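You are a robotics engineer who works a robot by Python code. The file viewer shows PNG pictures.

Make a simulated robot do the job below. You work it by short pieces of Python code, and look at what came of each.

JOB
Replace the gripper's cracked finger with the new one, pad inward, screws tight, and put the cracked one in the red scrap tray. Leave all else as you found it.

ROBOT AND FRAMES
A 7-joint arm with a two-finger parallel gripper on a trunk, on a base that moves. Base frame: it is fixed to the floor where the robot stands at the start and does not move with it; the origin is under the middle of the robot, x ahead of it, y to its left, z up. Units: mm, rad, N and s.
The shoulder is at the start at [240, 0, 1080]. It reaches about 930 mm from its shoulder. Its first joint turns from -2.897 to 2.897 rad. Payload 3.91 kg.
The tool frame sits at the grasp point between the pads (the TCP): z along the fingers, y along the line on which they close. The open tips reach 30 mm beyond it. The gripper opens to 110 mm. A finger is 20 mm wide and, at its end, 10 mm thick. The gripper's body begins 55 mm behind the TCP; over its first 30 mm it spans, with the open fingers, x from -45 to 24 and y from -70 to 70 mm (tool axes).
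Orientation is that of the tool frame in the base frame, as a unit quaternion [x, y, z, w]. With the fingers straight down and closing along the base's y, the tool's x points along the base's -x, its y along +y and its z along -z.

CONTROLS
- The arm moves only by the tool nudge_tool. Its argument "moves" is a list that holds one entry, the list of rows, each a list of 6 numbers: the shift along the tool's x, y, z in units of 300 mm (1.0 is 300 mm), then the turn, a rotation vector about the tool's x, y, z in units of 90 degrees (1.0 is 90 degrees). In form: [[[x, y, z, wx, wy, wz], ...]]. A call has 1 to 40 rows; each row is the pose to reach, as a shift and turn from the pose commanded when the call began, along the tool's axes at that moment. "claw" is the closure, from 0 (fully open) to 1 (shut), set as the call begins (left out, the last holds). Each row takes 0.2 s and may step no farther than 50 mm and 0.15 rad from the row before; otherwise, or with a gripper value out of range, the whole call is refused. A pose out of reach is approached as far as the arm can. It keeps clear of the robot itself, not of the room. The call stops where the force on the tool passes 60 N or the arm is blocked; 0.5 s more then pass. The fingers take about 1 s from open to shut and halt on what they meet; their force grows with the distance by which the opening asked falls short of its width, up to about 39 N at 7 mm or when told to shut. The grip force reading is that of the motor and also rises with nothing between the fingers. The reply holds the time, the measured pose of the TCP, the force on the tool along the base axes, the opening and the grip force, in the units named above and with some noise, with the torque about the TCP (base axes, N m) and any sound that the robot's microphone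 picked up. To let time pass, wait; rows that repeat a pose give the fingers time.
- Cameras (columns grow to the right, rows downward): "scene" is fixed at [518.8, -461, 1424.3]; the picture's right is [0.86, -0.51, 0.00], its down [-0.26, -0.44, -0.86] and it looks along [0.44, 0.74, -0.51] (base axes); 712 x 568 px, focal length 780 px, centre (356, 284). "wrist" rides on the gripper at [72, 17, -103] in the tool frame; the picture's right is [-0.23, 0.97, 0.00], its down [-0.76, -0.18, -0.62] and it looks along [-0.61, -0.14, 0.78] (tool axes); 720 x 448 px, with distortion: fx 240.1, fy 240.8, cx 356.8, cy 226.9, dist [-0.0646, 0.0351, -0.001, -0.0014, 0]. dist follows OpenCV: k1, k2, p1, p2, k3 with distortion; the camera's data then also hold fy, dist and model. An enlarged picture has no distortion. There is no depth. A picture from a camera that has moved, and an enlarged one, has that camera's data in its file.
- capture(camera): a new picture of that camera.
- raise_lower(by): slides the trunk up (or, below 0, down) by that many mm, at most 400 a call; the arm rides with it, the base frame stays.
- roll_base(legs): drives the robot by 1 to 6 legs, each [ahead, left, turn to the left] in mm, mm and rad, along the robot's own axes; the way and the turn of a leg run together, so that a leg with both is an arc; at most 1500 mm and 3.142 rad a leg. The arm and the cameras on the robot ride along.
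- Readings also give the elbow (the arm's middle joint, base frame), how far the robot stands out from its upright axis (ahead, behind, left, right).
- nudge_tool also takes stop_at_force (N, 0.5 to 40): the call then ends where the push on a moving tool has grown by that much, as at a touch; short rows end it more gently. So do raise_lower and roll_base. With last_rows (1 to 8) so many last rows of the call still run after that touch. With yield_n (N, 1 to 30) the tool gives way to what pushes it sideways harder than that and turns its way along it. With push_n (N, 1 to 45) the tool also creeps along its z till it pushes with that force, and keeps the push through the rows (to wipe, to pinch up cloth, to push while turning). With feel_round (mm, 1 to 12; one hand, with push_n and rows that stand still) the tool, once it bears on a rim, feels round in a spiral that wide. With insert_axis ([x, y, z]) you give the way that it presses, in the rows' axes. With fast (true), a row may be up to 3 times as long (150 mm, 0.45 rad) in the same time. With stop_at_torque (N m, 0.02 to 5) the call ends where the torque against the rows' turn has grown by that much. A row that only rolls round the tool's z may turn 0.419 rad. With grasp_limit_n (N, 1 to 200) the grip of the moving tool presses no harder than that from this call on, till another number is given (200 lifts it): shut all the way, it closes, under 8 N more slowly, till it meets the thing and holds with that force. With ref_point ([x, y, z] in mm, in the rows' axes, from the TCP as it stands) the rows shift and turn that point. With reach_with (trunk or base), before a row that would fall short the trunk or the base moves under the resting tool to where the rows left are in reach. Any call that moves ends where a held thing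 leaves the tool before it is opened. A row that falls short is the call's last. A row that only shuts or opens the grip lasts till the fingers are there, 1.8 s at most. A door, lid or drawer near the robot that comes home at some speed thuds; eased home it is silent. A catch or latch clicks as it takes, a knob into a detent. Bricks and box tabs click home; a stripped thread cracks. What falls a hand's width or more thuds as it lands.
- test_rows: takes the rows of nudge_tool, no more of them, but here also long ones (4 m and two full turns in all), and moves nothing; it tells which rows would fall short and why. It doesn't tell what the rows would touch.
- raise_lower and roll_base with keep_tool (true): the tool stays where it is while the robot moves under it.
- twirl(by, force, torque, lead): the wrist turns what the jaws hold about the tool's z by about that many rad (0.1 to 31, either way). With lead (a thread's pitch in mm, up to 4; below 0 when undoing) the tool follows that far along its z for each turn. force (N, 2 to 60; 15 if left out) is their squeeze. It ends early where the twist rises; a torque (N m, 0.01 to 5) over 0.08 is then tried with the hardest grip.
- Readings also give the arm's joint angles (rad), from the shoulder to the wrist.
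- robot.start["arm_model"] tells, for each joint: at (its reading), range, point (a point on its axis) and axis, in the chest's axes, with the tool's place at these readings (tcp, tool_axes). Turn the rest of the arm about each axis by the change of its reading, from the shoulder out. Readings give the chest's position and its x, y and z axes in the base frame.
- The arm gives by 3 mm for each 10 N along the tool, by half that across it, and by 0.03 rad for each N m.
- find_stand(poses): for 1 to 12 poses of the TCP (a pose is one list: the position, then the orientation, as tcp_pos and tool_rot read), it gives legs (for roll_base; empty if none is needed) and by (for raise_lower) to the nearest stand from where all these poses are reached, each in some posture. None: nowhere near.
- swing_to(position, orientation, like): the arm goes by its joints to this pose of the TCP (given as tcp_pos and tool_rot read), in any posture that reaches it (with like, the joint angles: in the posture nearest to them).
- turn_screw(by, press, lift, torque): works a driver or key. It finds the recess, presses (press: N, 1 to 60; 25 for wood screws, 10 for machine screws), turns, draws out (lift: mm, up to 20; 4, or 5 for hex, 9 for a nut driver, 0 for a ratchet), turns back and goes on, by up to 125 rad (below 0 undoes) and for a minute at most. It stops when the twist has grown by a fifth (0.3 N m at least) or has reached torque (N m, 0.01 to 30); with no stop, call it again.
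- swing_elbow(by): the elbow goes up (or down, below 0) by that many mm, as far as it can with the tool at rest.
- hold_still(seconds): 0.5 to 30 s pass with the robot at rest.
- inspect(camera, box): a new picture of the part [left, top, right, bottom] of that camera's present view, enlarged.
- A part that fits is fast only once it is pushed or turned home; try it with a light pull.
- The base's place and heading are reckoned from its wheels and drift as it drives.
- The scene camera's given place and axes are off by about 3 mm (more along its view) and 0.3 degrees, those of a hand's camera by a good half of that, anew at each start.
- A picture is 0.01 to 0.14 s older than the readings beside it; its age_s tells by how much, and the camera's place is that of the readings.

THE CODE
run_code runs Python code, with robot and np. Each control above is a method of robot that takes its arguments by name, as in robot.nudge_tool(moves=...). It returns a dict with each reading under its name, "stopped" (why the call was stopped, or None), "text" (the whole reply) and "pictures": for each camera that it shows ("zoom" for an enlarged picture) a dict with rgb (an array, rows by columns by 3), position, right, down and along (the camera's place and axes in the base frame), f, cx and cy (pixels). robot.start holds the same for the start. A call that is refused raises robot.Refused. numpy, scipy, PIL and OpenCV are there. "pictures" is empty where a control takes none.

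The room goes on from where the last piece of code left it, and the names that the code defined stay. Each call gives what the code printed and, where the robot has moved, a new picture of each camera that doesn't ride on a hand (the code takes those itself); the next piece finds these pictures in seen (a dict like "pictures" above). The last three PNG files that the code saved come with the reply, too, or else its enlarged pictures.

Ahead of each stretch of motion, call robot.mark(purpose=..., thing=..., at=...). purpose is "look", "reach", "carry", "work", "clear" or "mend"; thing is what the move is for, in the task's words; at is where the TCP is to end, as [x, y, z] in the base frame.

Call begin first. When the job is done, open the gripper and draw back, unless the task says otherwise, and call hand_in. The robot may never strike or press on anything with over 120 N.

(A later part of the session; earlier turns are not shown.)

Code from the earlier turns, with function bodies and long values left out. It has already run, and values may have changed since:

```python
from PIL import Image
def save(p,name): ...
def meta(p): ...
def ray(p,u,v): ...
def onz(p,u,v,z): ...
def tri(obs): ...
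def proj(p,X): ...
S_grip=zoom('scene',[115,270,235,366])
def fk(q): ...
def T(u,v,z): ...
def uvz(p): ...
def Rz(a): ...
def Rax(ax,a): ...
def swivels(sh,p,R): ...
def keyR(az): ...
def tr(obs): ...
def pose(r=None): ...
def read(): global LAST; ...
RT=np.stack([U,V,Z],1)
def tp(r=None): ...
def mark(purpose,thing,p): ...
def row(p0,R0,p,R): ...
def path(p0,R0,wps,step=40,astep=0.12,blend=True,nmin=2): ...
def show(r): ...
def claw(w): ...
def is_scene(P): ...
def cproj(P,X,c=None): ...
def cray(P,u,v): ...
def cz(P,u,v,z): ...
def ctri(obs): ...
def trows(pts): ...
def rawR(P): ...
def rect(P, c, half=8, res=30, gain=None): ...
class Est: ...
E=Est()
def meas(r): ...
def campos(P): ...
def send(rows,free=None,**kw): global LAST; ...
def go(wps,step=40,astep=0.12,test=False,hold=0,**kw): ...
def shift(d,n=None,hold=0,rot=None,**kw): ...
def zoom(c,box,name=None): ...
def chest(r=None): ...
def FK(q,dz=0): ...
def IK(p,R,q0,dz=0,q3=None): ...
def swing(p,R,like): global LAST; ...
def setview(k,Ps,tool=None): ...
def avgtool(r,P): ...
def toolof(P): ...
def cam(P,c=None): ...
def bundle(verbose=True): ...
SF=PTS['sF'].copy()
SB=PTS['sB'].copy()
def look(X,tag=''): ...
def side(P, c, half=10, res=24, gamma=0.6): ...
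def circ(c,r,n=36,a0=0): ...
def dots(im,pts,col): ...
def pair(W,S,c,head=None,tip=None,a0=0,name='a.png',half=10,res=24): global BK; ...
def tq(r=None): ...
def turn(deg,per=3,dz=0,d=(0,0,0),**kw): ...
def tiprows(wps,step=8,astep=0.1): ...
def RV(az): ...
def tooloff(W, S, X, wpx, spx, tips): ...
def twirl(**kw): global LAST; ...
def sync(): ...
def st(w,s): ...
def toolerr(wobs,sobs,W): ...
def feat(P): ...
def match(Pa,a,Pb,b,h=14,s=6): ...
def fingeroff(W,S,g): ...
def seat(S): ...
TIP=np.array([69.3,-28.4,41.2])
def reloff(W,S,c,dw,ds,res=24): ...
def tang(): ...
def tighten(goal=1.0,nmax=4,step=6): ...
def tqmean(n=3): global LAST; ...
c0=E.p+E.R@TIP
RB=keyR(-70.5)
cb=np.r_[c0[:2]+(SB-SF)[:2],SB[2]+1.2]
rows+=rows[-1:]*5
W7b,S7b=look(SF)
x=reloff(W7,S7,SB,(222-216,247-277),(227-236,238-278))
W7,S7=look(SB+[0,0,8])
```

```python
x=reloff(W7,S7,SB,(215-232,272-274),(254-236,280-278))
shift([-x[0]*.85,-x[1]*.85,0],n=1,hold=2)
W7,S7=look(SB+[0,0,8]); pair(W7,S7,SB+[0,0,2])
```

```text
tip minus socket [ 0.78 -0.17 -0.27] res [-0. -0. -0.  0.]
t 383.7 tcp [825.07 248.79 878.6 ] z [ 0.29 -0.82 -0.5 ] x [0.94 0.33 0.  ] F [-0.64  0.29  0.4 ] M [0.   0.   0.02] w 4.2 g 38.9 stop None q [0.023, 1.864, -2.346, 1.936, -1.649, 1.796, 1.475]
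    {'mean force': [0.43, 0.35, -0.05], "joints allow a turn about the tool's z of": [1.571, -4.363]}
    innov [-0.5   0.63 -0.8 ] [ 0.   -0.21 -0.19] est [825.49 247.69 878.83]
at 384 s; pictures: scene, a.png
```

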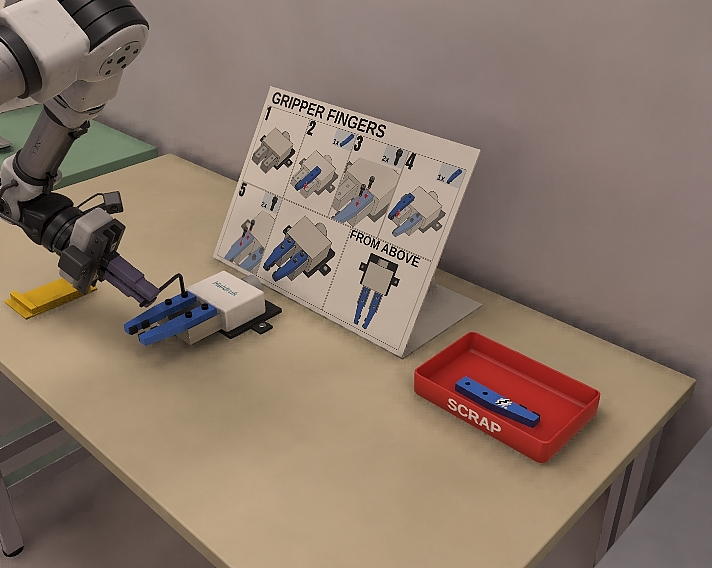

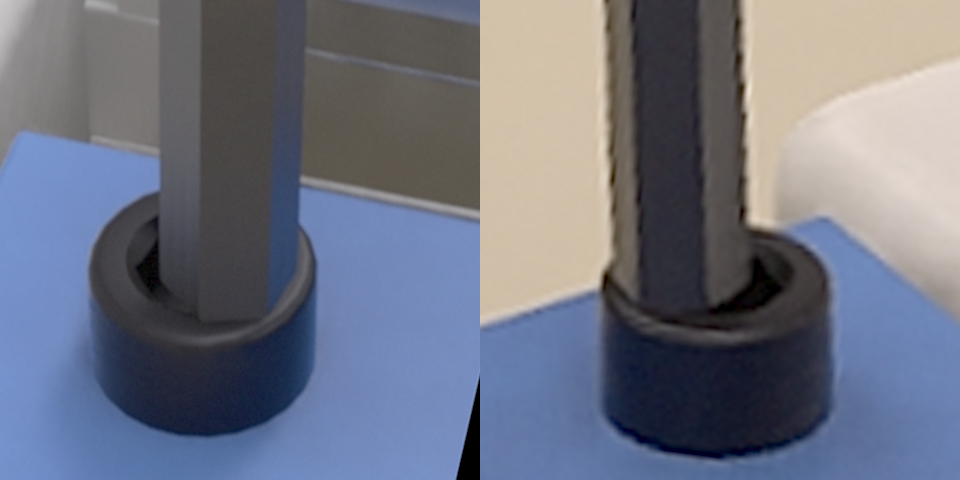

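```python
def keylat(S,c):
    im,_,_=side(S,c+[0,0,2]); g=im.astype(float)[...,0]
    k=g[150:200].mean(0); ii=np.where(k<150)[0]; ii=ii[(ii>90)&(ii<380)]; return ((ii.min()+ii.max())/2+1.5-236)/24
print(keylat(S7,SB))
for i in range(4):
    LAST=robot.hold_still(seconds=0.5); W7,S7=look(SB+[0,0,8]); print(LAST['t'],keylat(S7,SB),LAST['chest position'],LAST['joint angles'],LAST['mean force'])
pair(W7,S7,SB+[0,0,2])
```

```text
-1.5208333333333333
384.2 -1.5 [271.2, 237.0, 1161.9] [0.023, 1.864, -2.346, 1.936, -1.649, 1.796, 1.475] [-0.28, -0.05, 0.77]
384.7 -1.4791666666666667 [271.2, 237.0, 1161.9] [0.023, 1.864, -2.346, 1.936, -1.649, 1.796, 1.475] [-0.4, -0.28, 0.37]
385.2 -1.4791666666666667 [271.3, 237.0, 1161.9] [0.023, 1.864, -2.346, 1.936, -1.651, 1.796, 1.475] [-0.34, 0.47, 0.19]
385.8 -1.4791666666666667 [271.3, 237.0, 1161.9] [0.023, 1.864, -2.346, 1.934, -1.649, 1.796, 1.475] [-0.28, -0.27, -0.13]
at 386 s; pictures: scene, a.png
```

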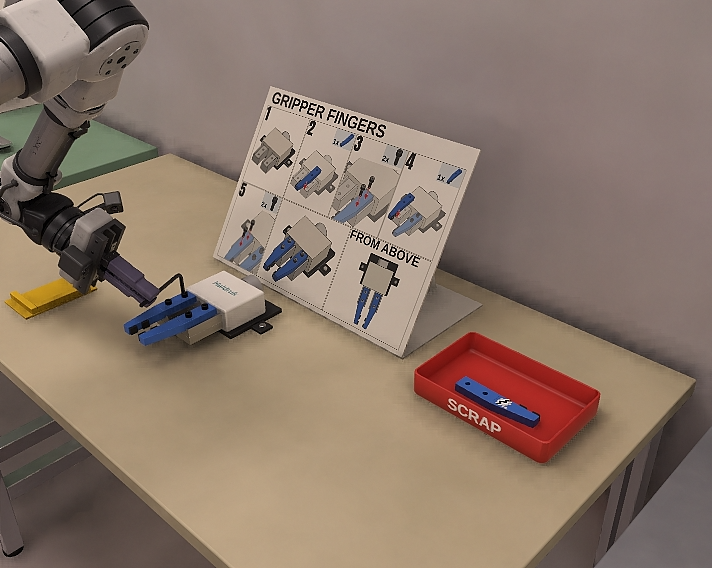

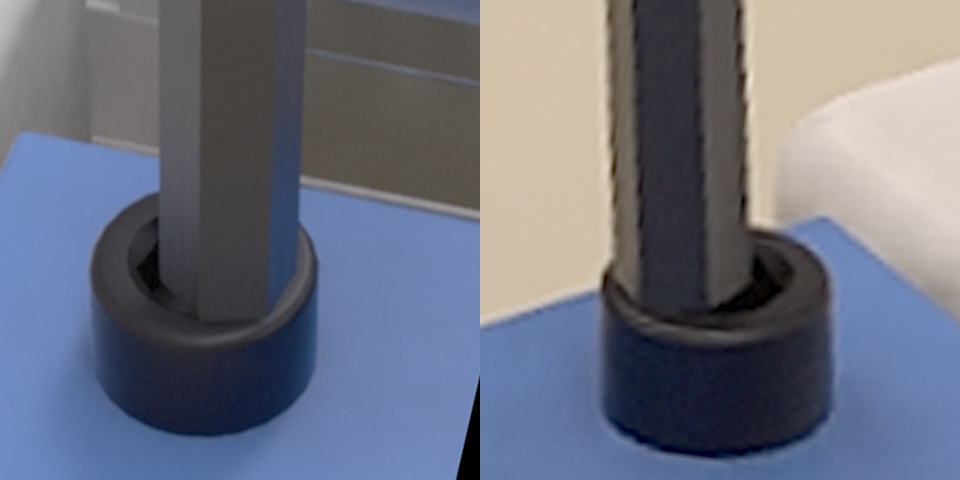

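```python
x=reloff(W7,S7,SB,(229-204,278-260),(202-236,283-278))
send([row(E.p,E.R,E.p+[-x[0]*k,-x[1]*k,-z],E.R) for k,z in ((.35,.1),(.65,.5),(.65,.8),(.65,.8))],stop_at_force=5)
W7,S7=look(SB+[0,0,8]); pair(W7,S7,SB+[0,0,2]); print(keylat(S7,SB))
```

```text
tip minus socket [-1.27  0.63 -0.12] res [ 0.01  0.01  0.01 -0.01]
t 386.8 tcp [825.08 248.48 878.1 ] z [ 0.29 -0.82 -0.5 ] x [0.94 0.33 0.  ] F [0.46 0.49 0.6 ] M [ 0.01 -0.02  0.03] w 4.2 g 39.0 stop None q [0.023, 1.862, -2.347, 1.932, -1.653, 1.794, 1.475]
    {"joints allow a turn about the tool's z of": [1.571, -4.363]}
    innov [-0.49  1.3  -0.9 ] [ 0.03 -0.19 -0.2 ] est [826.25 247.44 877.92]
-0.2916666666666667
at 387 s; pictures: scene, a.png
```

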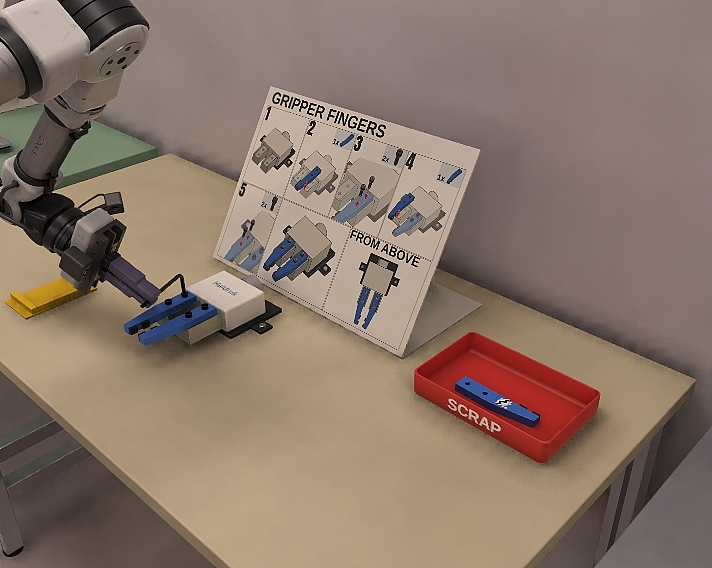

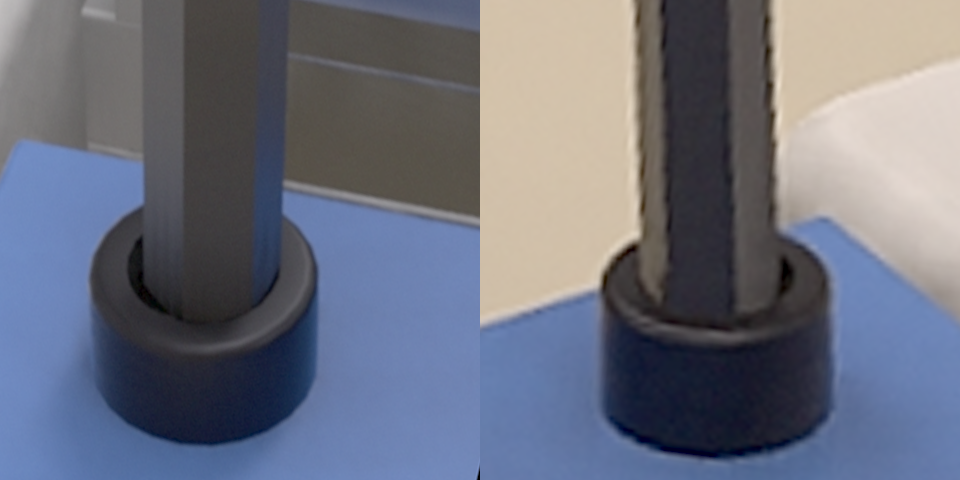

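```python
r=send([row(E.p,E.R,E.p+[0.2,0,-z],E.R) for z in (0.4,1.1,1.8,2.4,2.8)],stop_at_force=5)
W7,S7=look(SB+[0,0,8]); pair(W7,S7,SB+[0,0,2])
c=E.p+E.R@TIP
print(robot.test_rows(moves=[[row(E.p,E.R,c-Rz(-a)@E.R@TIP,Rz(-a)@E.R) for a in range(3,46,3)]])['text'])
```

```text
t 388.0 tcp [826.99 247.51 875.3 ] z [ 0.29 -0.82 -0.5 ] x [0.94 0.33 0.  ] F [0.62 0.34 0.8 ] M [ 0.04 -0.01 -0.01] w 4.2 g 38.8 stop None q [0.021, 1.857, -2.351, 1.929, -1.656, 1.792, 1.475]
    {"joints allow a turn about the tool's z of": [1.571, -4.363]}
    innov [ 0.06  0.72 -0.15] [ 0.02 -0.18 -0.11] est [826.46 247.53 875.1 ]
every row is in reach
at 388 s; pictures: scene, a.png
```

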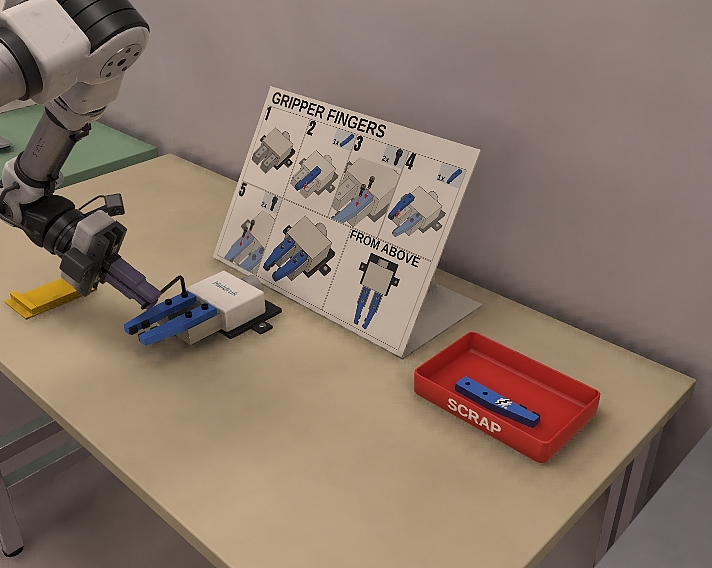

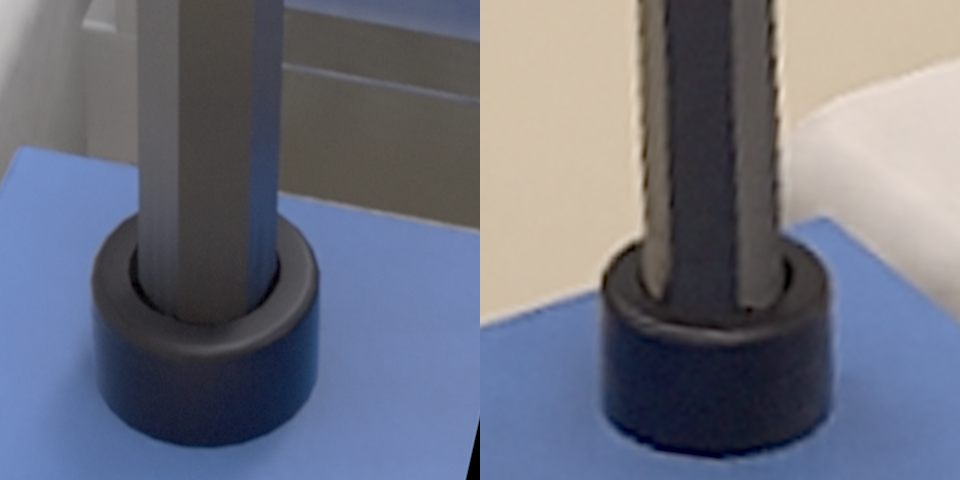

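```python
r=turn(-13,per=2.5,d=tang()*0.4)
if tq(r)[2]<0.6: tighten(goal=0.75,nmax=3,step=7)
W7,S7=look(SB+[0,0,8]); pair(W7,S7,SB+[0,0,2]); zoom('wrist',[240,5,390,100],'b.png');
```

```text
t 389.6 tcp [827.92 263.27 875.9 ] z [ 0.1  -0.86 -0.5 ] x [ 0.99  0.11 -0.  ] F [ 2.68 -2.24  3.7 ] M [-0.13 -0.05  0.22] w 4.2 g 39.1 stop None q [0.0, 1.805, -2.314, 1.765, -1.496, 1.855, 1.517]
    {"joints allow a turn about the tool's z of": [1.396, -4.363]}
    innov [ 0.03 -0.6  -0.23] [0.02 0.1  0.04] est [827.57 264.23 875.07]
    torque at tip [0.03 0.35 0.34] az -83.5719681485351
t 390.6 tcp [830.13 272.31 876.  ] z [-0.01 -0.87 -0.49] x [ 1.   -0.01 -0.  ] F [ 1.01 -4.77  3.6 ] M [-0.12  0.07  0.08] w 4.2 g 38.7 stop None q [-0.014, 1.775, -2.3, 1.667, -1.415, 1.892, 1.539]
    {"joints allow a turn about the tool's z of": [1.396, -4.538]}
    innov [-0.57 -1.81  0.41] [-0.39  0.19  0.08] est [829.62 273.22 875.12]
    torque at tip [0.18 0.37 0.39] az -90.57551805179281
t 391.7 tcp [832.43 279.87 875.  ] z [-0.12 -0.86 -0.5 ] x [ 0.99 -0.13 -0.  ] F [ 1.14 -6.47  3.6 ] M [-0.18  0.17  0.11] w 4.1 g 39.1 stop None q [-0.021, 1.749, -2.285, 1.573, -1.339, 1.922, 1.564]
    {"joints allow a turn about the tool's z of": [1.396, -4.538]}
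    innov [-0.02 -1.82 -0.06] [-0.14  0.34  0.1 ] est [832.86 281.66 875.12]
    torque at tip [0.23 0.47 0.5 ] az -97.58517840078785
t 392.8 tcp [837.14 288.92 875.6 ] z [-0.22 -0.84 -0.5 ] x [ 0.97 -0.25 -0.01] F [ 1.28 -7.77  1.3 ] M [-0.05  0.17  0.17] w 4.1 g 39.3 stop None q [-0.028, 1.723, -2.271, 1.477, -1.267, 1.951, 1.595]
    {"joints allow a turn about the tool's z of": [1.396, -4.538]}
    innov [-0.54 -1.96 -0.13] [0.08 0.34 0.13] est [837.06 289.64 875.1 ]
    torque at tip [0.35 0.32 0.6 ] az -104.59415504438874
at 393 s; pictures: scene, a.png, b.png
```

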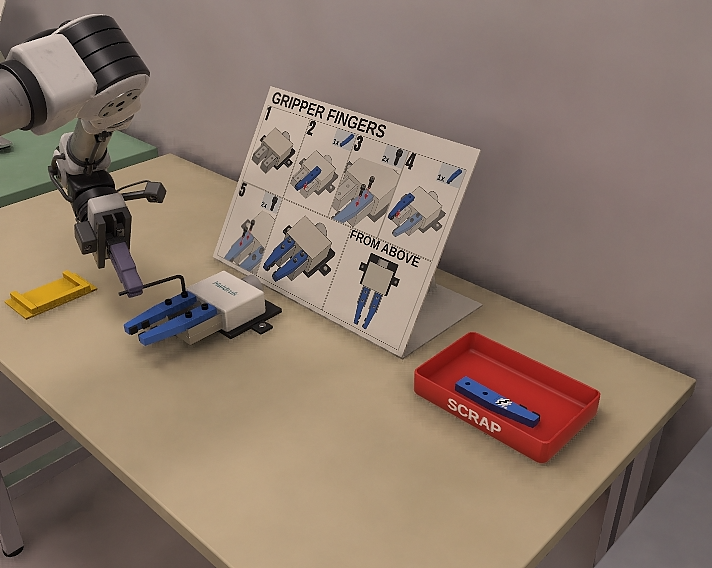

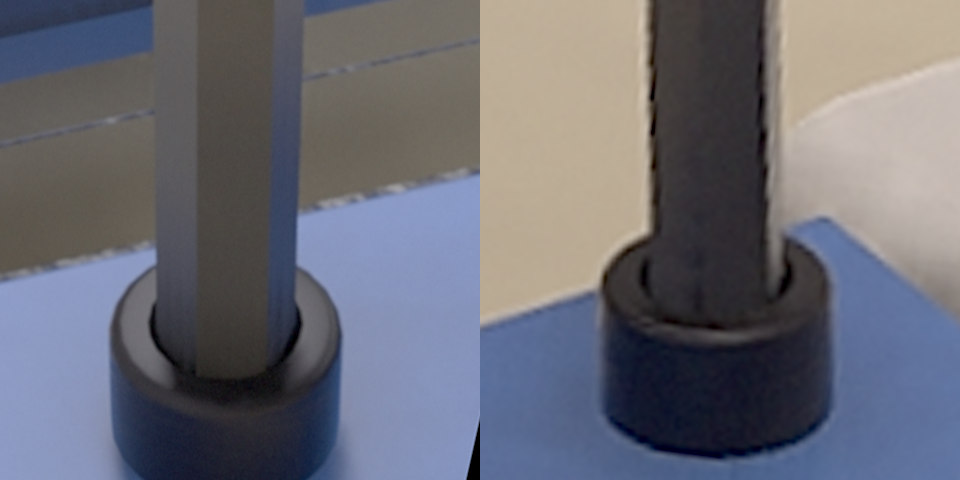

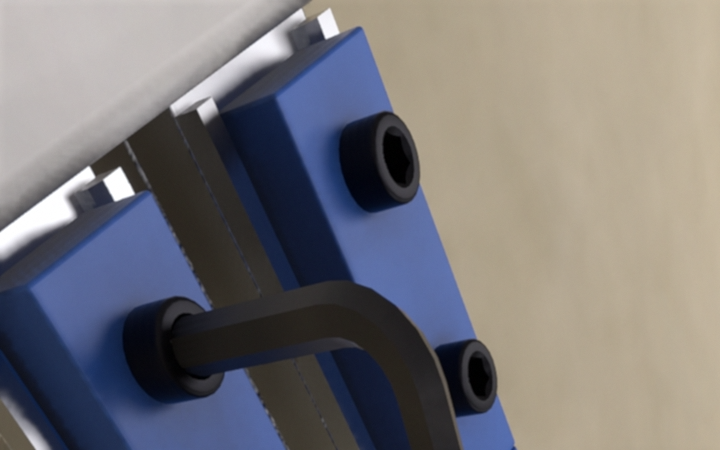

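```python
acc=[]
for i in range(5):
    S=zoom('scene',[115,270,235,366]); 
    j=np.mean([match(S_grip,a,S,a,24,3)[0]-a for a in [(436,263),(532,217),(173,412)]],0)
    acc.append(match(S_grip,(316,172),S,(316,172),12,3)[0]-[316,172]-j)
print(np.array(acc),j)
def topedge(P,c):
    b=np.asarray(P['rgb']).astype(float)[c[1]-7:c[1]+7,c[0]-8:c[0]+9,2].mean(1); hi=b[:3].mean(); lo=b[-4:].mean(); return c[1]-7+((b-lo)/(hi-lo)).sum()
for P in (S_grip,S): print([round(topedge(P,c),2) for c in [(322,170),(440,244),(536,198)]])
```

```text
[[-0.1   0.15]
 [-0.09  0.14]
 [-0.11  0.15]
 [-0.1   0.15]
 [-0.07  0.15]] [0.05 0.03]
[np.float64(170.18), np.float64(253.29), np.float64(198.33)]
[np.float64(170.35), np.float64(250.3), np.float64(198.6)]
at 393 s; pictures: 583_zoom.png, 584_zoom.png, 585_zoom.png
```

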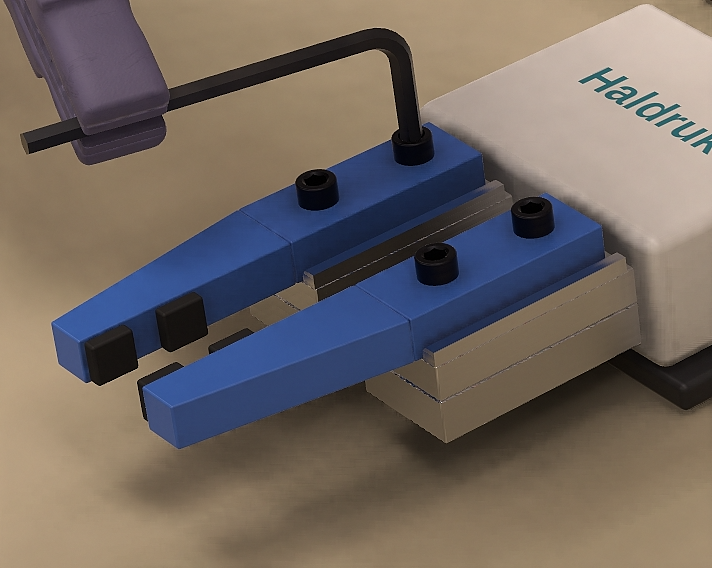

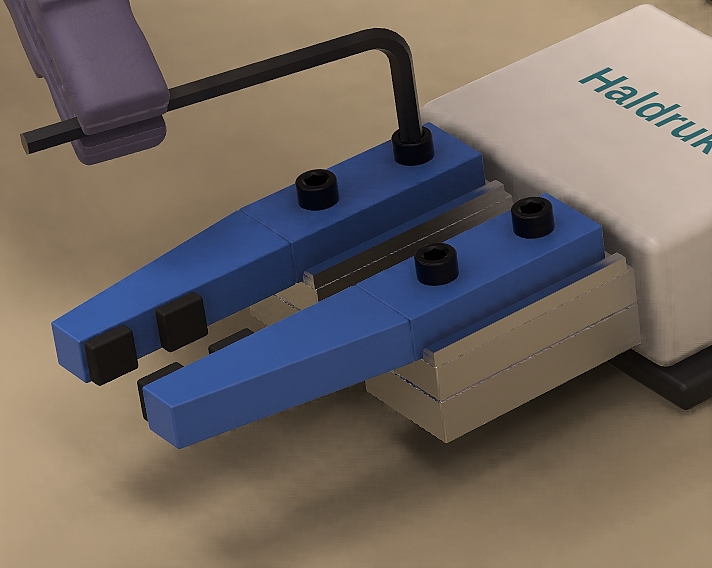

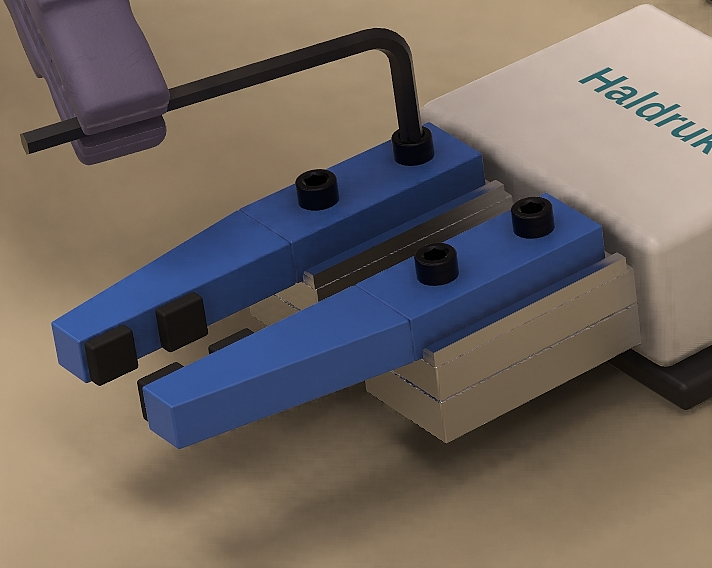

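```python
tighten(goal=1.1,nmax=1,step=9)
F=RT.T@np.array(LAST['force']); ft=-(F@tang()); print(ft)
if LAST['stopped'] is None:
    r=turn(4,per=2,d=-tang()*ft*0.26,dz=0.05*F[2])
```

```text
t 394.1 tcp [842.92 297.34 874.6 ] z [-0.35 -0.8  -0.5 ] x [ 0.92 -0.39 -0.01] F [ 0.77 -8.45  1.1 ] M [-0.03  0.16  0.32] w 4.1 g 38.9 stop None q [-0.038, 1.686, -2.258, 1.353, -1.182, 1.988, 1.632]
    {"joints allow a turn about the tool's z of": [1.396, -4.538]}
    innov [-0.98 -2.83 -0.44] [-0.02  0.46  0.37] est [843.81 298.94 875.05]
    torque at tip [0.42 0.27 0.75] az -113.57799491790954
7.436506734875879
t 394.8 tcp [840.46 293.16 876.1 ] z [-0.3  -0.81 -0.51] x [ 0.94 -0.34 -0.01] F [ 3.18 -1.24 -2.9 ] M [ 0.02 -0.07  0.06] w 3.8 g 38.6 stop None q [-0.03, 1.703, -2.26, 1.408, -1.213, 1.965, 1.623]
    {"joints allow a turn about the tool's z of": [1.396, -4.538]}
    innov [ 0.72 -0.31  0.18] [ 0.41  0.04 -0.31] est [839.95 293.19 875.12]
    torque at tip [-0.04 -0.08 -0.01] az -109.62898878909952
at 395 s; pictures: scene
```

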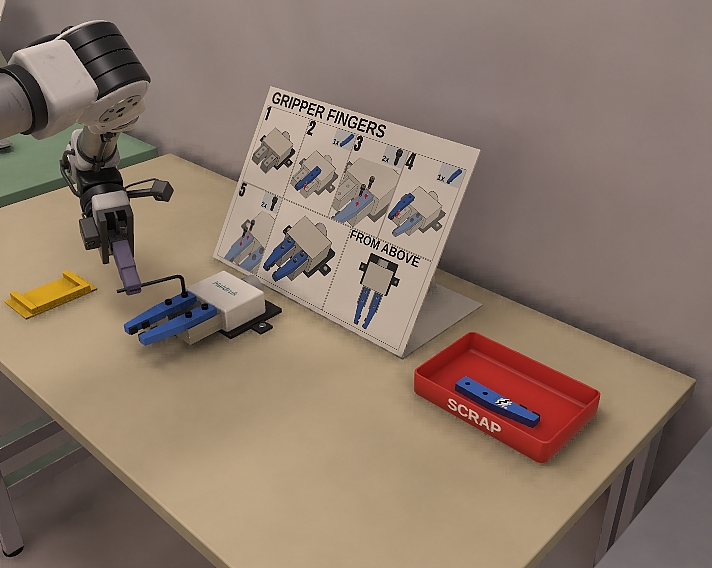

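```python
c0=E.p+E.R@TIP; print(c0)
RF=keyR(-81.3); cf=np.r_[870.2,250.6,SF[2]+0.6]
mark('carry','hex key',cf-RF@TIP)
rows=[row(E.p,E.R,E.p+[0.3,-0.1,1.2],E.R)]+tiprows([(c0+[0.3,-0.1,12],E.R),(cf+[0,0,6],RF),(cf,RF)]); rows+=rows[-1:]*4
send(rows)
W6,S6=look(SF+[0,0,8]); pair(W6,S6,SF+[0,0,2])
W7b,S7b=look(SB)
Image.fromarray(np.hstack([rect(W7b,SB,gain=4),rect(S7b,SB,gain=5)])).save('b.png')
```

```text
[897.96 249.71 829.84]
t 397.7 tcp [798.54 262.85 881.4 ] z [ 0.13 -0.85 -0.5 ] x [ 0.99  0.15 -0.  ] F [-1.14  0.75 -0.3 ] M [-0.01  0.01 -0.02] w 3.8 g 39.1 stop None q [0.005, 1.827, -2.299, 1.876, -1.484, 1.854, 1.585]
    {'mean force': [-0.09, -0.29, -0.31], "joints allow a turn about the tool's z of": [1.396, -4.538]}
    innov [0.09 1.55 0.55] [ 0.14  0.1  -0.28] est [798.46 261.54 880.06]
at 398 s; pictures: scene, a.png, b.png
```

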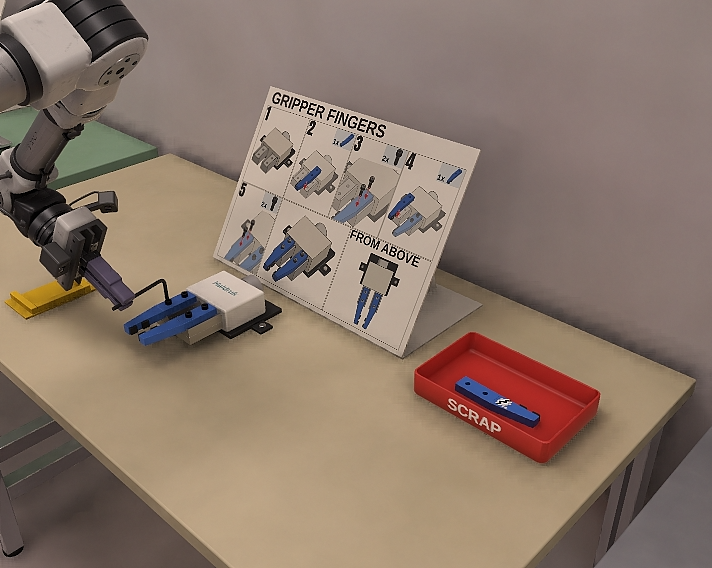

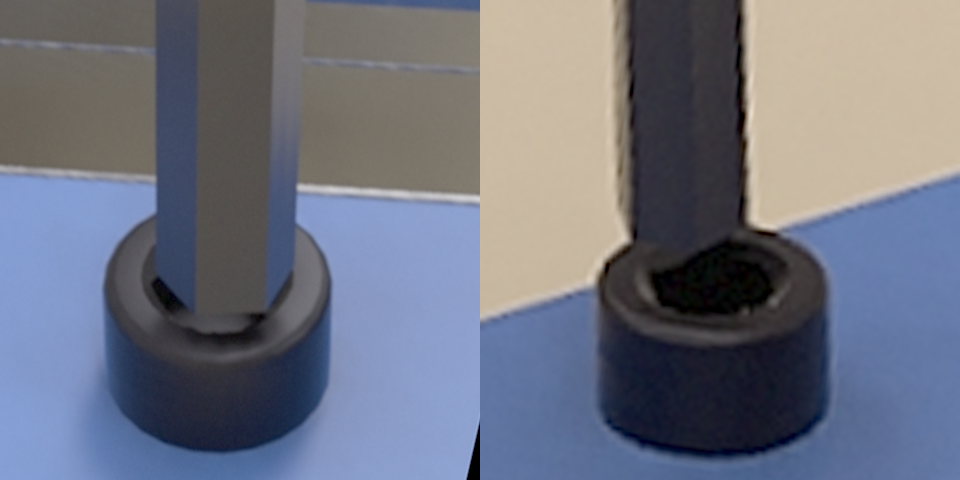

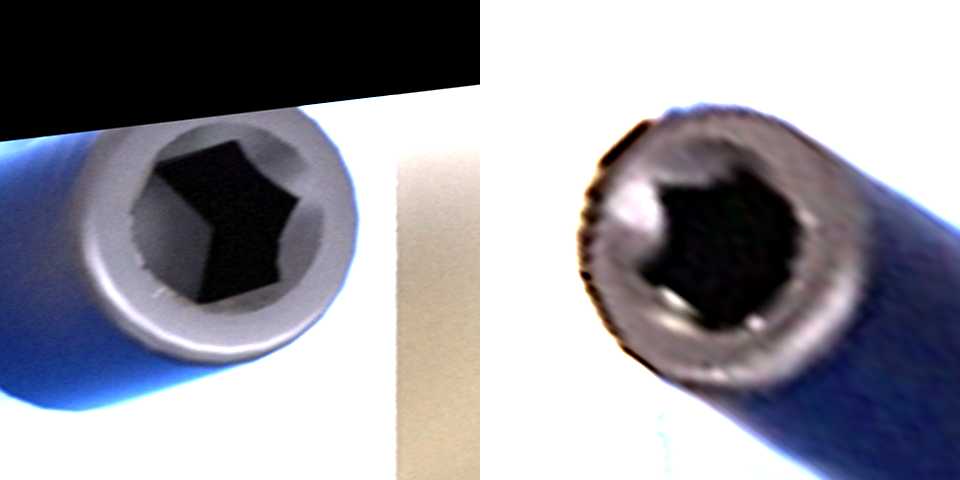

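```python
x=reloff(W6,S6,SF,(226-218,271-278),(206-233,240-278))
mark('work','front screw',SF+[0,0,-4]-Rz(-35)@RF@TIP)
send([row(E.p,E.R,E.p+[-x[0]*k,-x[1]*k,-z],E.R) for k,z in ((.5,.2),(.8,x[2]*.6),(.8,x[2]+0.1),(.8,x[2]+0.1))],stop_at_force=5)
W6,S6=look(SF+[0,0,8]); pair(W6,S6,SF+[0,0,2])
```

```text
tip minus socket [-0.51  1.2   1.54] res [ 0.07  0.08  0.07 -0.06]
t 398.9 tcp [799.61 259.73 877.  ] z [ 0.13 -0.85 -0.5 ] x [ 0.99  0.15 -0.  ] F [ 0.25  0.14 -0.8 ] M [-0.04  0.02 -0.04] w 3.8 g 39.1 stop None q [0.007, 1.824, -2.304, 1.873, -1.491, 1.848, 1.585]
    {"joints allow a turn about the tool's z of": [1.396, -4.538]}
    innov [ 1.07 -0.18 -1.05] [ 0.15  0.12 -0.2 ] est [799.   260.56 878.29]
at 399 s; pictures: scene, a.png
```

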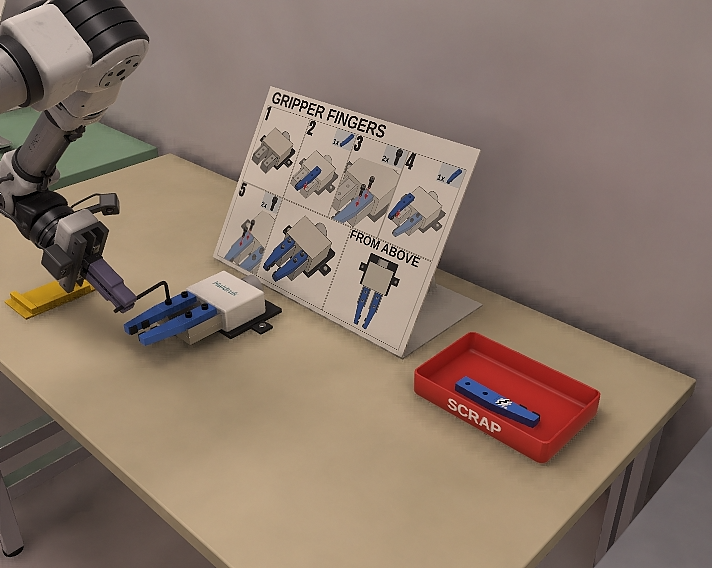

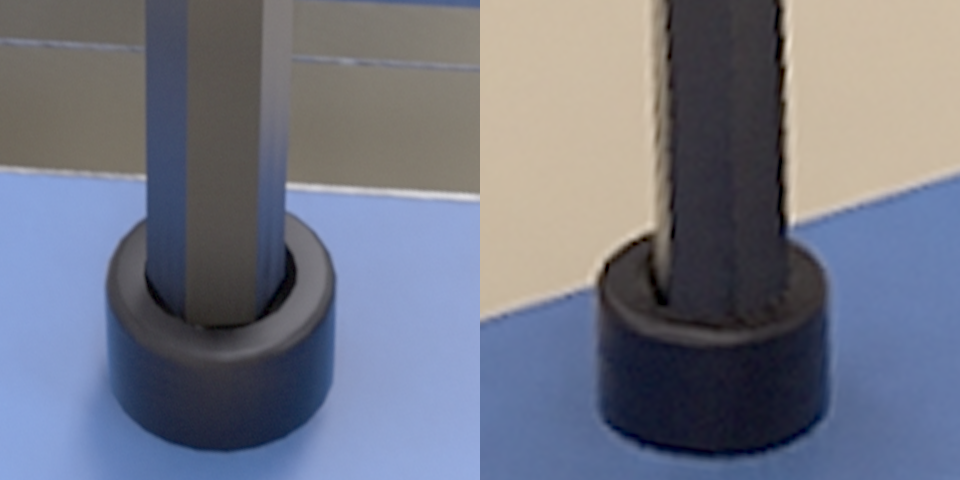

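```python
r=send([row(E.p,E.R,E.p+[-0.15,0.2,-z],E.R) for z in (0.4,1.1,1.9,2.6,3.1)],stop_at_force=5)
c=E.p+E.R@TIP
print(robot.test_rows(moves=[[row(E.p,E.R,c-Rz(-a)@E.R@TIP,Rz(-a)@E.R) for a in range(3,49,3)]])['text'])
if r['stopped'] is None and r['force'][2]<3.5:
    r=turn(-14,per=2.5,d=tang()*1.6)
    if 0.3<tq(r)[2]<1.0: tighten(goal=1.1,nmax=2,step=9)
W6,S6=look(SF+[0,0,8]); pair(W6,S6,SF+[0,0,2]); zoom('wrist',[240,5,390,100],'b.png');
```

```text
t 400.0 tcp [797.55 260.53 876.5 ] z [ 0.13 -0.85 -0.5 ] x [ 0.99  0.15 -0.  ] F [ 0.91  0.26 -0.9 ] M [-0.05 -0.02 -0.03] w 3.8 g 38.9 stop None q [0.005, 1.819, -2.306, 1.871, -1.491, 1.848, 1.587]
    {"joints allow a turn about the tool's z of": [1.396, -4.538]}
    innov [-0.23  0.28  0.55] [ 0.1   0.09 -0.16] est [798.82 260.8  875.26]
every row is in reach
t 401.7 tcp [804.5  277.26 877.3 ] z [-0.08 -0.86 -0.5 ] x [ 1.   -0.09 -0.01] F [-0.37 -5.93  1.6 ] M [-0.11  0.21  0.2 ] w 4.1 g 38.7 stop None q [-0.009, 1.768, -2.278, 1.695, -1.333, 1.902, 1.637]
    {"joints allow a turn about the tool's z of": [1.396, -4.538]}
    innov [ 1.09 -2.54  1.29] [-0.16  0.37  0.2 ] est [803.46 279.09 875.42]
    torque at tip [0.21 0.31 0.61] az -95.39911182597487
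t 403.0 tcp [807.75 287.04 875.1 ] z [-0.21 -0.84 -0.5 ] x [ 0.97 -0.24 -0.  ] F [ 0.45 -6.69  3.5 ] M [-0.14  0.19  0.35] w 4.1 g 39.1 stop None q [-0.014, 1.737, -2.264, 1.583, -1.243, 1.932, 1.676]
    {"joints allow a turn about the tool's z of": [1.396, -4.712]}
    innov [-0.98 -2.85  0.3 ] [-0.22  0.26  0.58] est [808.58 289.55 875.46]
    torque at tip [0.3  0.44 0.75] az -104.34081495289644
t 404.3 tcp [815.   296.91 876.2 ] z [-0.34 -0.8  -0.49] x [ 0.92 -0.39 -0.01] F [ -1.44 -11.04   3.6 ] M [-0.17  0.22  0.21] w 4.1 g 38.9 stop None q [-0.021, 1.702, -2.251, 1.461, -1.148, 1.963, 1.717]
    {"joints allow a turn about the tool's z of": [1.396, -4.712]}
    innov [-0.79 -3.06 -0.31] [-0.31  0.39  0.14] est [815.37 299.14 875.42]
    torque at tip [0.51 0.36 0.89] az -113.33989357529943
at 404 s; pictures: scene, a.png, b.png
```

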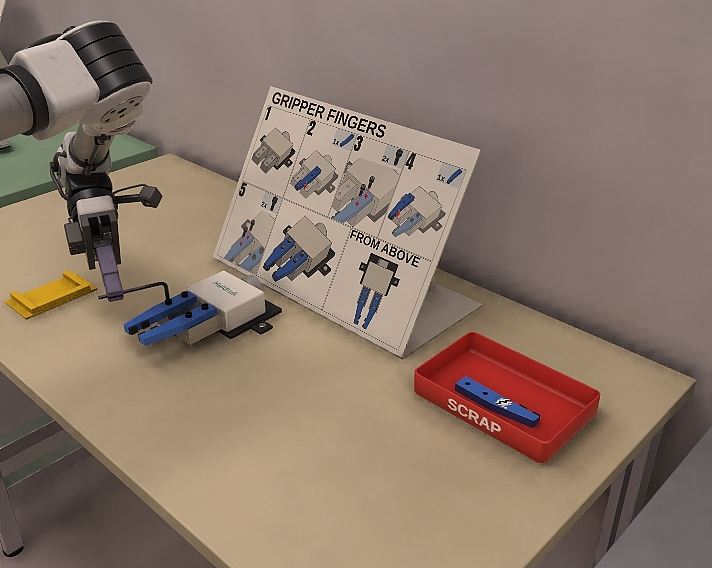

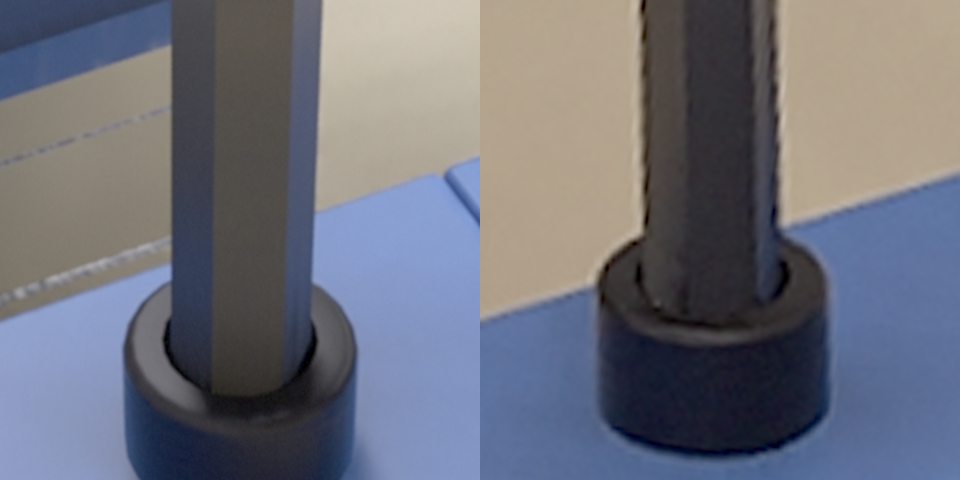

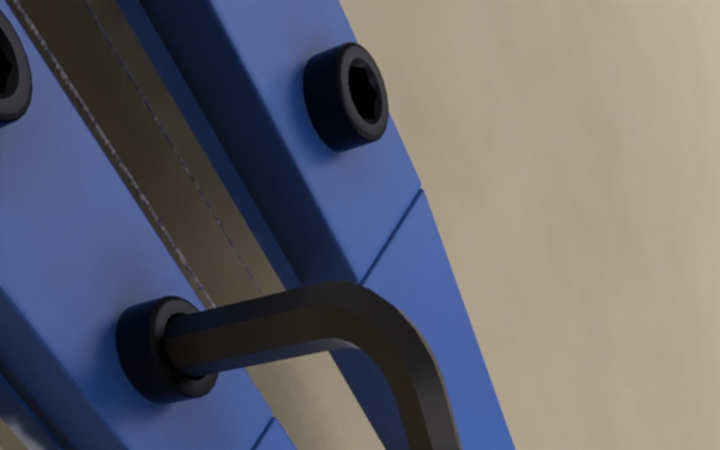

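```python
r=turn(-13,per=2,d=tang()*0.7)
W6,S6=look(SF+[0,0,8]); pair(W6,S6,SF+[0,0,2]); zoom('wrist',[240,5,390,100],'b.png');
```

```text
t 406.0 tcp [827.06 307.26 877.5 ] z [-0.51 -0.7  -0.49] x [ 0.81 -0.59 -0.01] F [ -4.95 -12.73   0.8 ] M [-0.1   0.22  0.26] w 4.1 g 39.1 stop None q [-0.019, 1.658, -2.232, 1.299, -1.026, 2.0, 1.782]
    {"joints allow a turn about the tool's z of": [1.222, -4.712]}
    innov [-1.6  -3.7   0.69] [-0.04  0.55  0.34] est [827.46 310.5  875.51]
    torque at tip [0.53 0.04 1.1 ] az -126.32774552326981
at 406 s; pictures: scene, a.png, b.png
```

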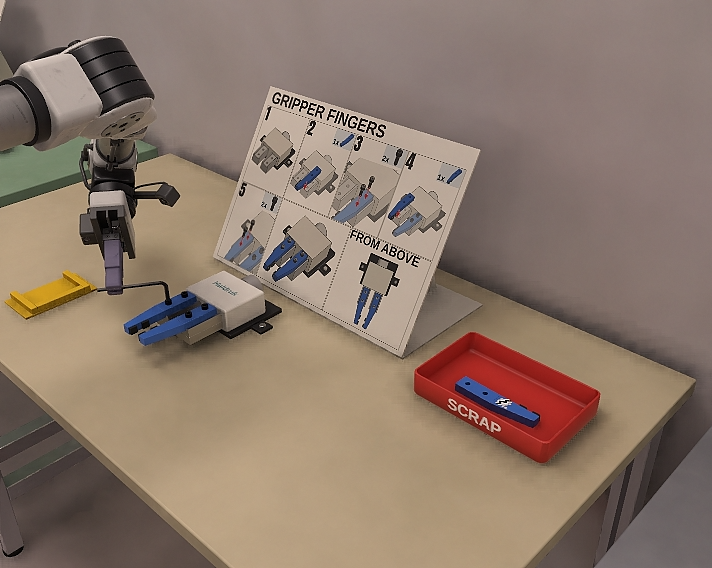

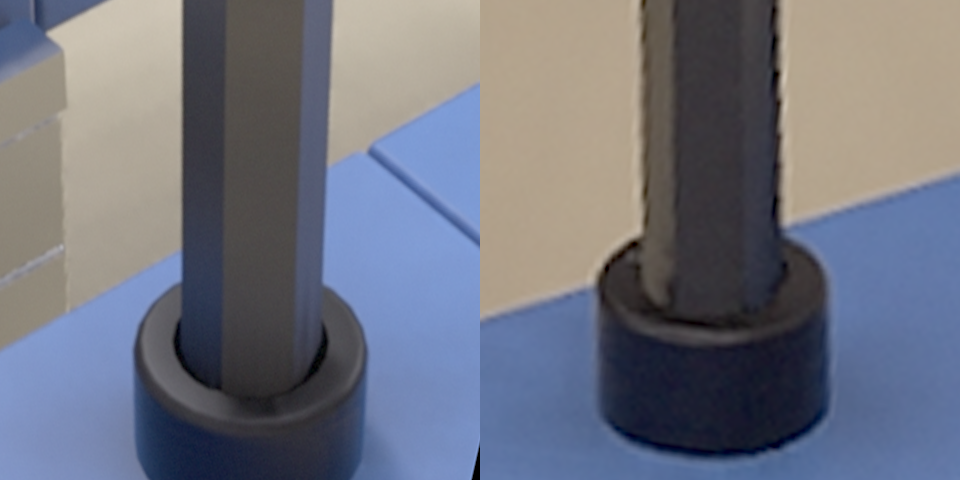

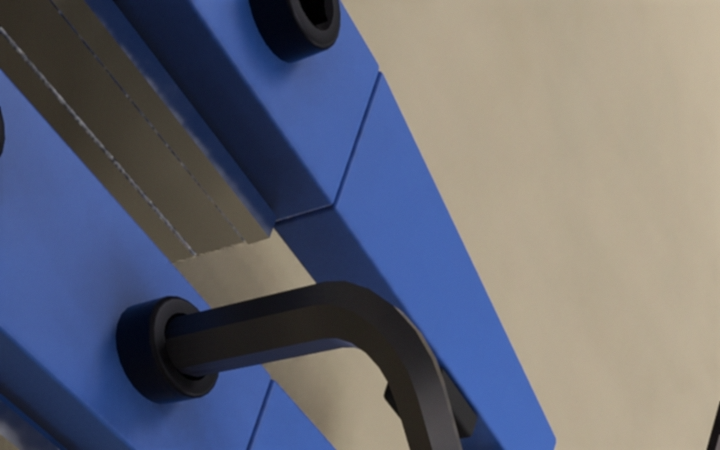

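```python
F=RT.T@np.array(LAST['force']); ft=-(F@tang()); print(ft)
r=turn(4,per=2,d=-tang()*ft*0.24,dz=0)
if np.linalg.norm(r['force'])<6:
    c0=E.p+E.R@TIP; print(c0)
    RB=keyR(-43.5); cb=np.r_[898.6,250.2,SB[2]+1.2]
    mark('carry','hex key',cb-RB@TIP)
    rows=[row(E.p,E.R,E.p+[0,0,1.2],E.R)]+tiprows([(c0+[0,0,12],E.R),(cb+[0,0,6],RB),(cb,RB)],astep=0.13); rows+=rows[-1:]*4
    send(rows)
    W7,S7=look(SB+[0,0,8]); pair(W7,S7,SB+[0,0,2]); zoom('wrist',[240,5,390,100],'b.png');
```

```text
13.18235434728421
t 406.9 tcp [822.54 307.11 874.9 ] z [-0.47 -0.73 -0.5 ] x [ 0.84 -0.54  0.  ] F [ 2.24 -3.05  0.  ] M [-0.12 -0.09  0.01] w 3.9 g 38.3 stop None q [-0.017, 1.674, -2.236, 1.349, -1.061, 1.981, 1.777]
    {"joints allow a turn about the tool's z of": [1.222, -4.712]}
    innov [ 0.87  1.26 -1.06] [ 0.1  -0.26 -0.4 ] est [821.73 304.96 875.38]
    torque at tip [0.03 0.02 0.03] az -122.36500182375693
[868.72 249.82 830.02]
t 411.0 tcp [834.81 215.66 881.  ] z [ 0.63 -0.59 -0.5 ] x [0.69 0.72 0.01] F [-0.72  0.73 -0.4 ] M [0.01 0.01 0.  ] w 3.9 g 39.4 stop None q [0.19, 1.902, -2.372, 2.232, -2.143, 1.745, 1.319]
    {'mean force': [-0.2, -0.07, -0.61], "joints allow a turn about the tool's z of": [1.92, -4.363]}
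    innov [-0.88  0.97  0.41] [ 0.27 -0.14 -0.19] est [835.21 214.84 880.77]
at 411 s; pictures: scene, a.png, b.png
```

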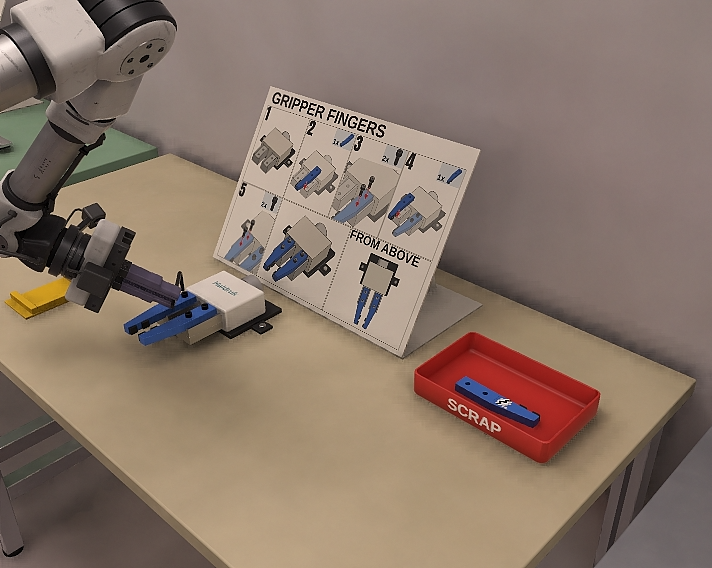

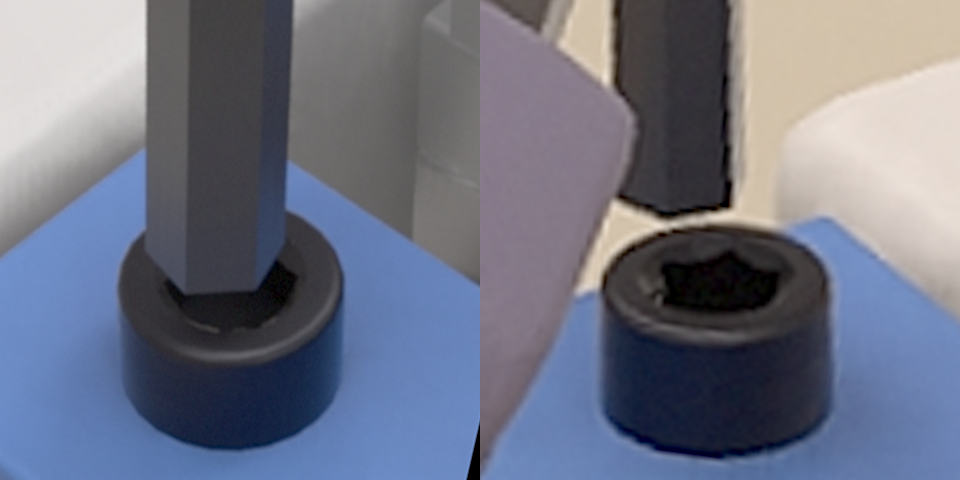

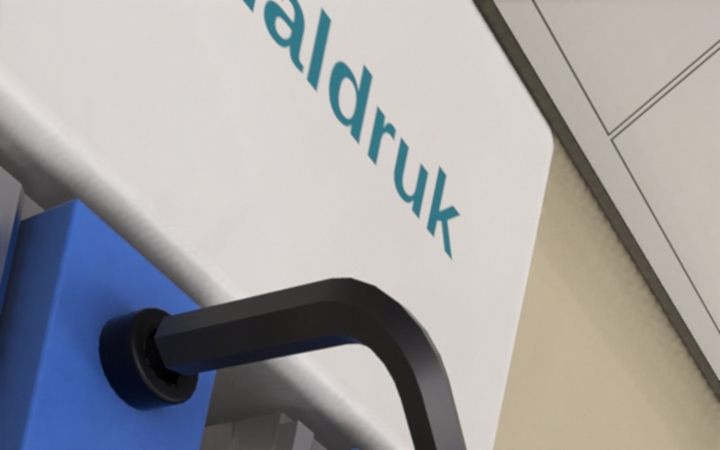

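```python
x=reloff(W7,S7,SB,(216-231,250-274),(196-236,184-278))
mark('work','rear screw',SB+[0,0,-4]-Rz(-38)@RB@TIP)
send([row(E.p,E.R,E.p+[-x[0]*k,-x[1]*k,-z],E.R) for k,z in ((.5,.4),(.9,x[2]*.6),(.9,x[2]-0.2),(.9,x[2]-0.2))],stop_at_force=5)
W7,S7=look(SB+[0,0,8]); pair(W7,S7,SB+[0,0,2])
```

```text
tip minus socket [-0.83  1.85  3.78] res [-0.02 -0.06 -0.03  0.05]
t 412.0 tcp [836.32 215.11 878.4 ] z [ 0.63 -0.59 -0.5 ] x [0.69 0.72 0.01] F [ 0.42 -0.33  0.3 ] M [0.01 0.03 0.  ] w 3.9 g 39.1 stop None q [0.188, 1.895, -2.381, 2.225, -2.15, 1.744, 1.321]
    {"joints allow a turn about the tool's z of": [1.92, -4.363]}
    innov [0.12 1.5  1.27] [ 0.28 -0.1  -0.17] est [835.97 213.36 877.35]
at 412 s; pictures: scene, a.png
```

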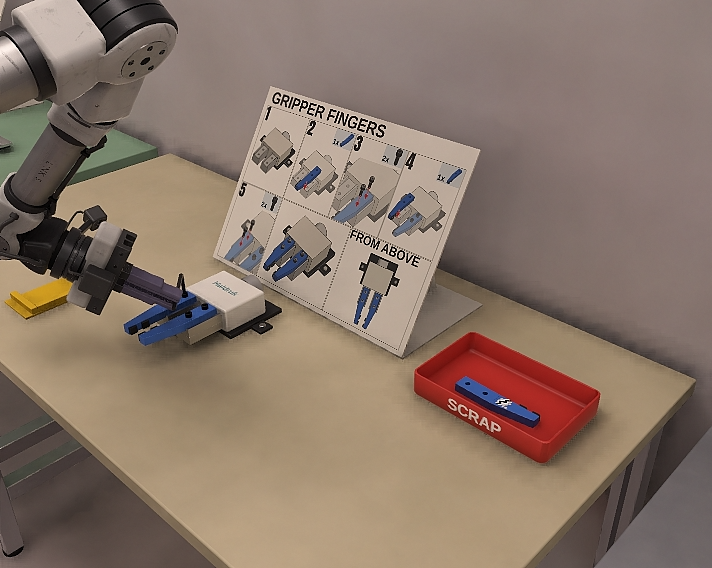

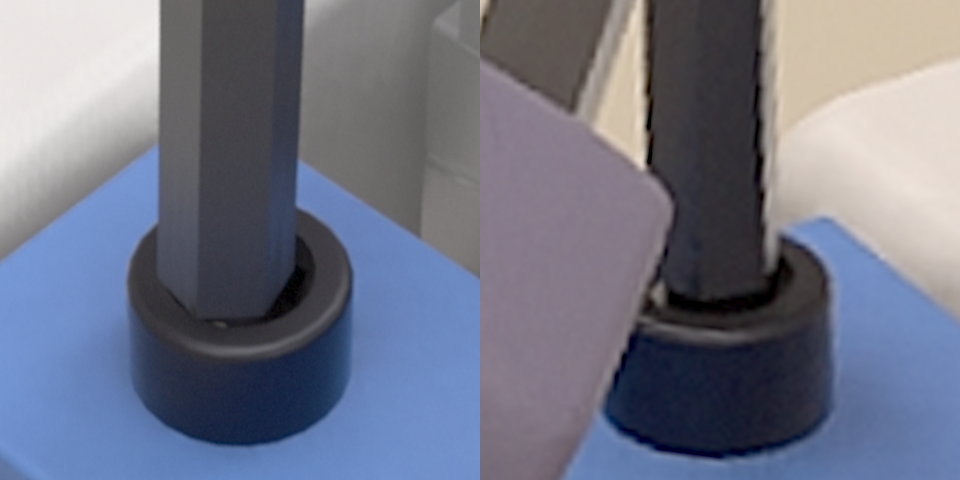

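```python
x=reloff(W7,S7,SB,(227-240,278-270),(234-236,270-278))
r=send([row(E.p,E.R,E.p+[-x[0]*.7,-x[1]*.7,-z],E.R) for z in (0.25,0.9,1.7,2.5,3.2,3.7)],stop_at_force=5)
W7,S7=look(SB+[0,0,8]); pair(W7,S7,SB+[0,0,2]); zoom('wrist',[240,5,390,100],'b.png');
```

```text
tip minus socket [ 0.24  0.57 -0.06] res [-0.02 -0.05 -0.02  0.04]
t 413.8 tcp [834.65 215.08 876.1 ] z [ 0.63 -0.6  -0.5 ] x [0.69 0.72 0.01] F [-1.   -0.23  1.3 ] M [-0.02 -0.05 -0.05] w 3.9 g 39.1 stop stopped in row 6: the force on the tool changed by as much as was asked; the commanded pose now lies on the row's line, as far along as the tool got q [0.187, 1.888, -2.386, 2.224, -2.157, 1.749, 1.333]
    {"joints allow a turn about the tool's z of": [1.92, -4.363], 'stopped in row 6': "the force on the tool changed by as much as was asked; the commanded pose now lies on the row's line, as far along as the tool got"}
    innov [-1.13  1.64  1.96] [ 0.36 -0.69 -0.3 ] est [834.67 214.6  875.6 ]
at 414 s; pictures: scene, a.png, b.png
```

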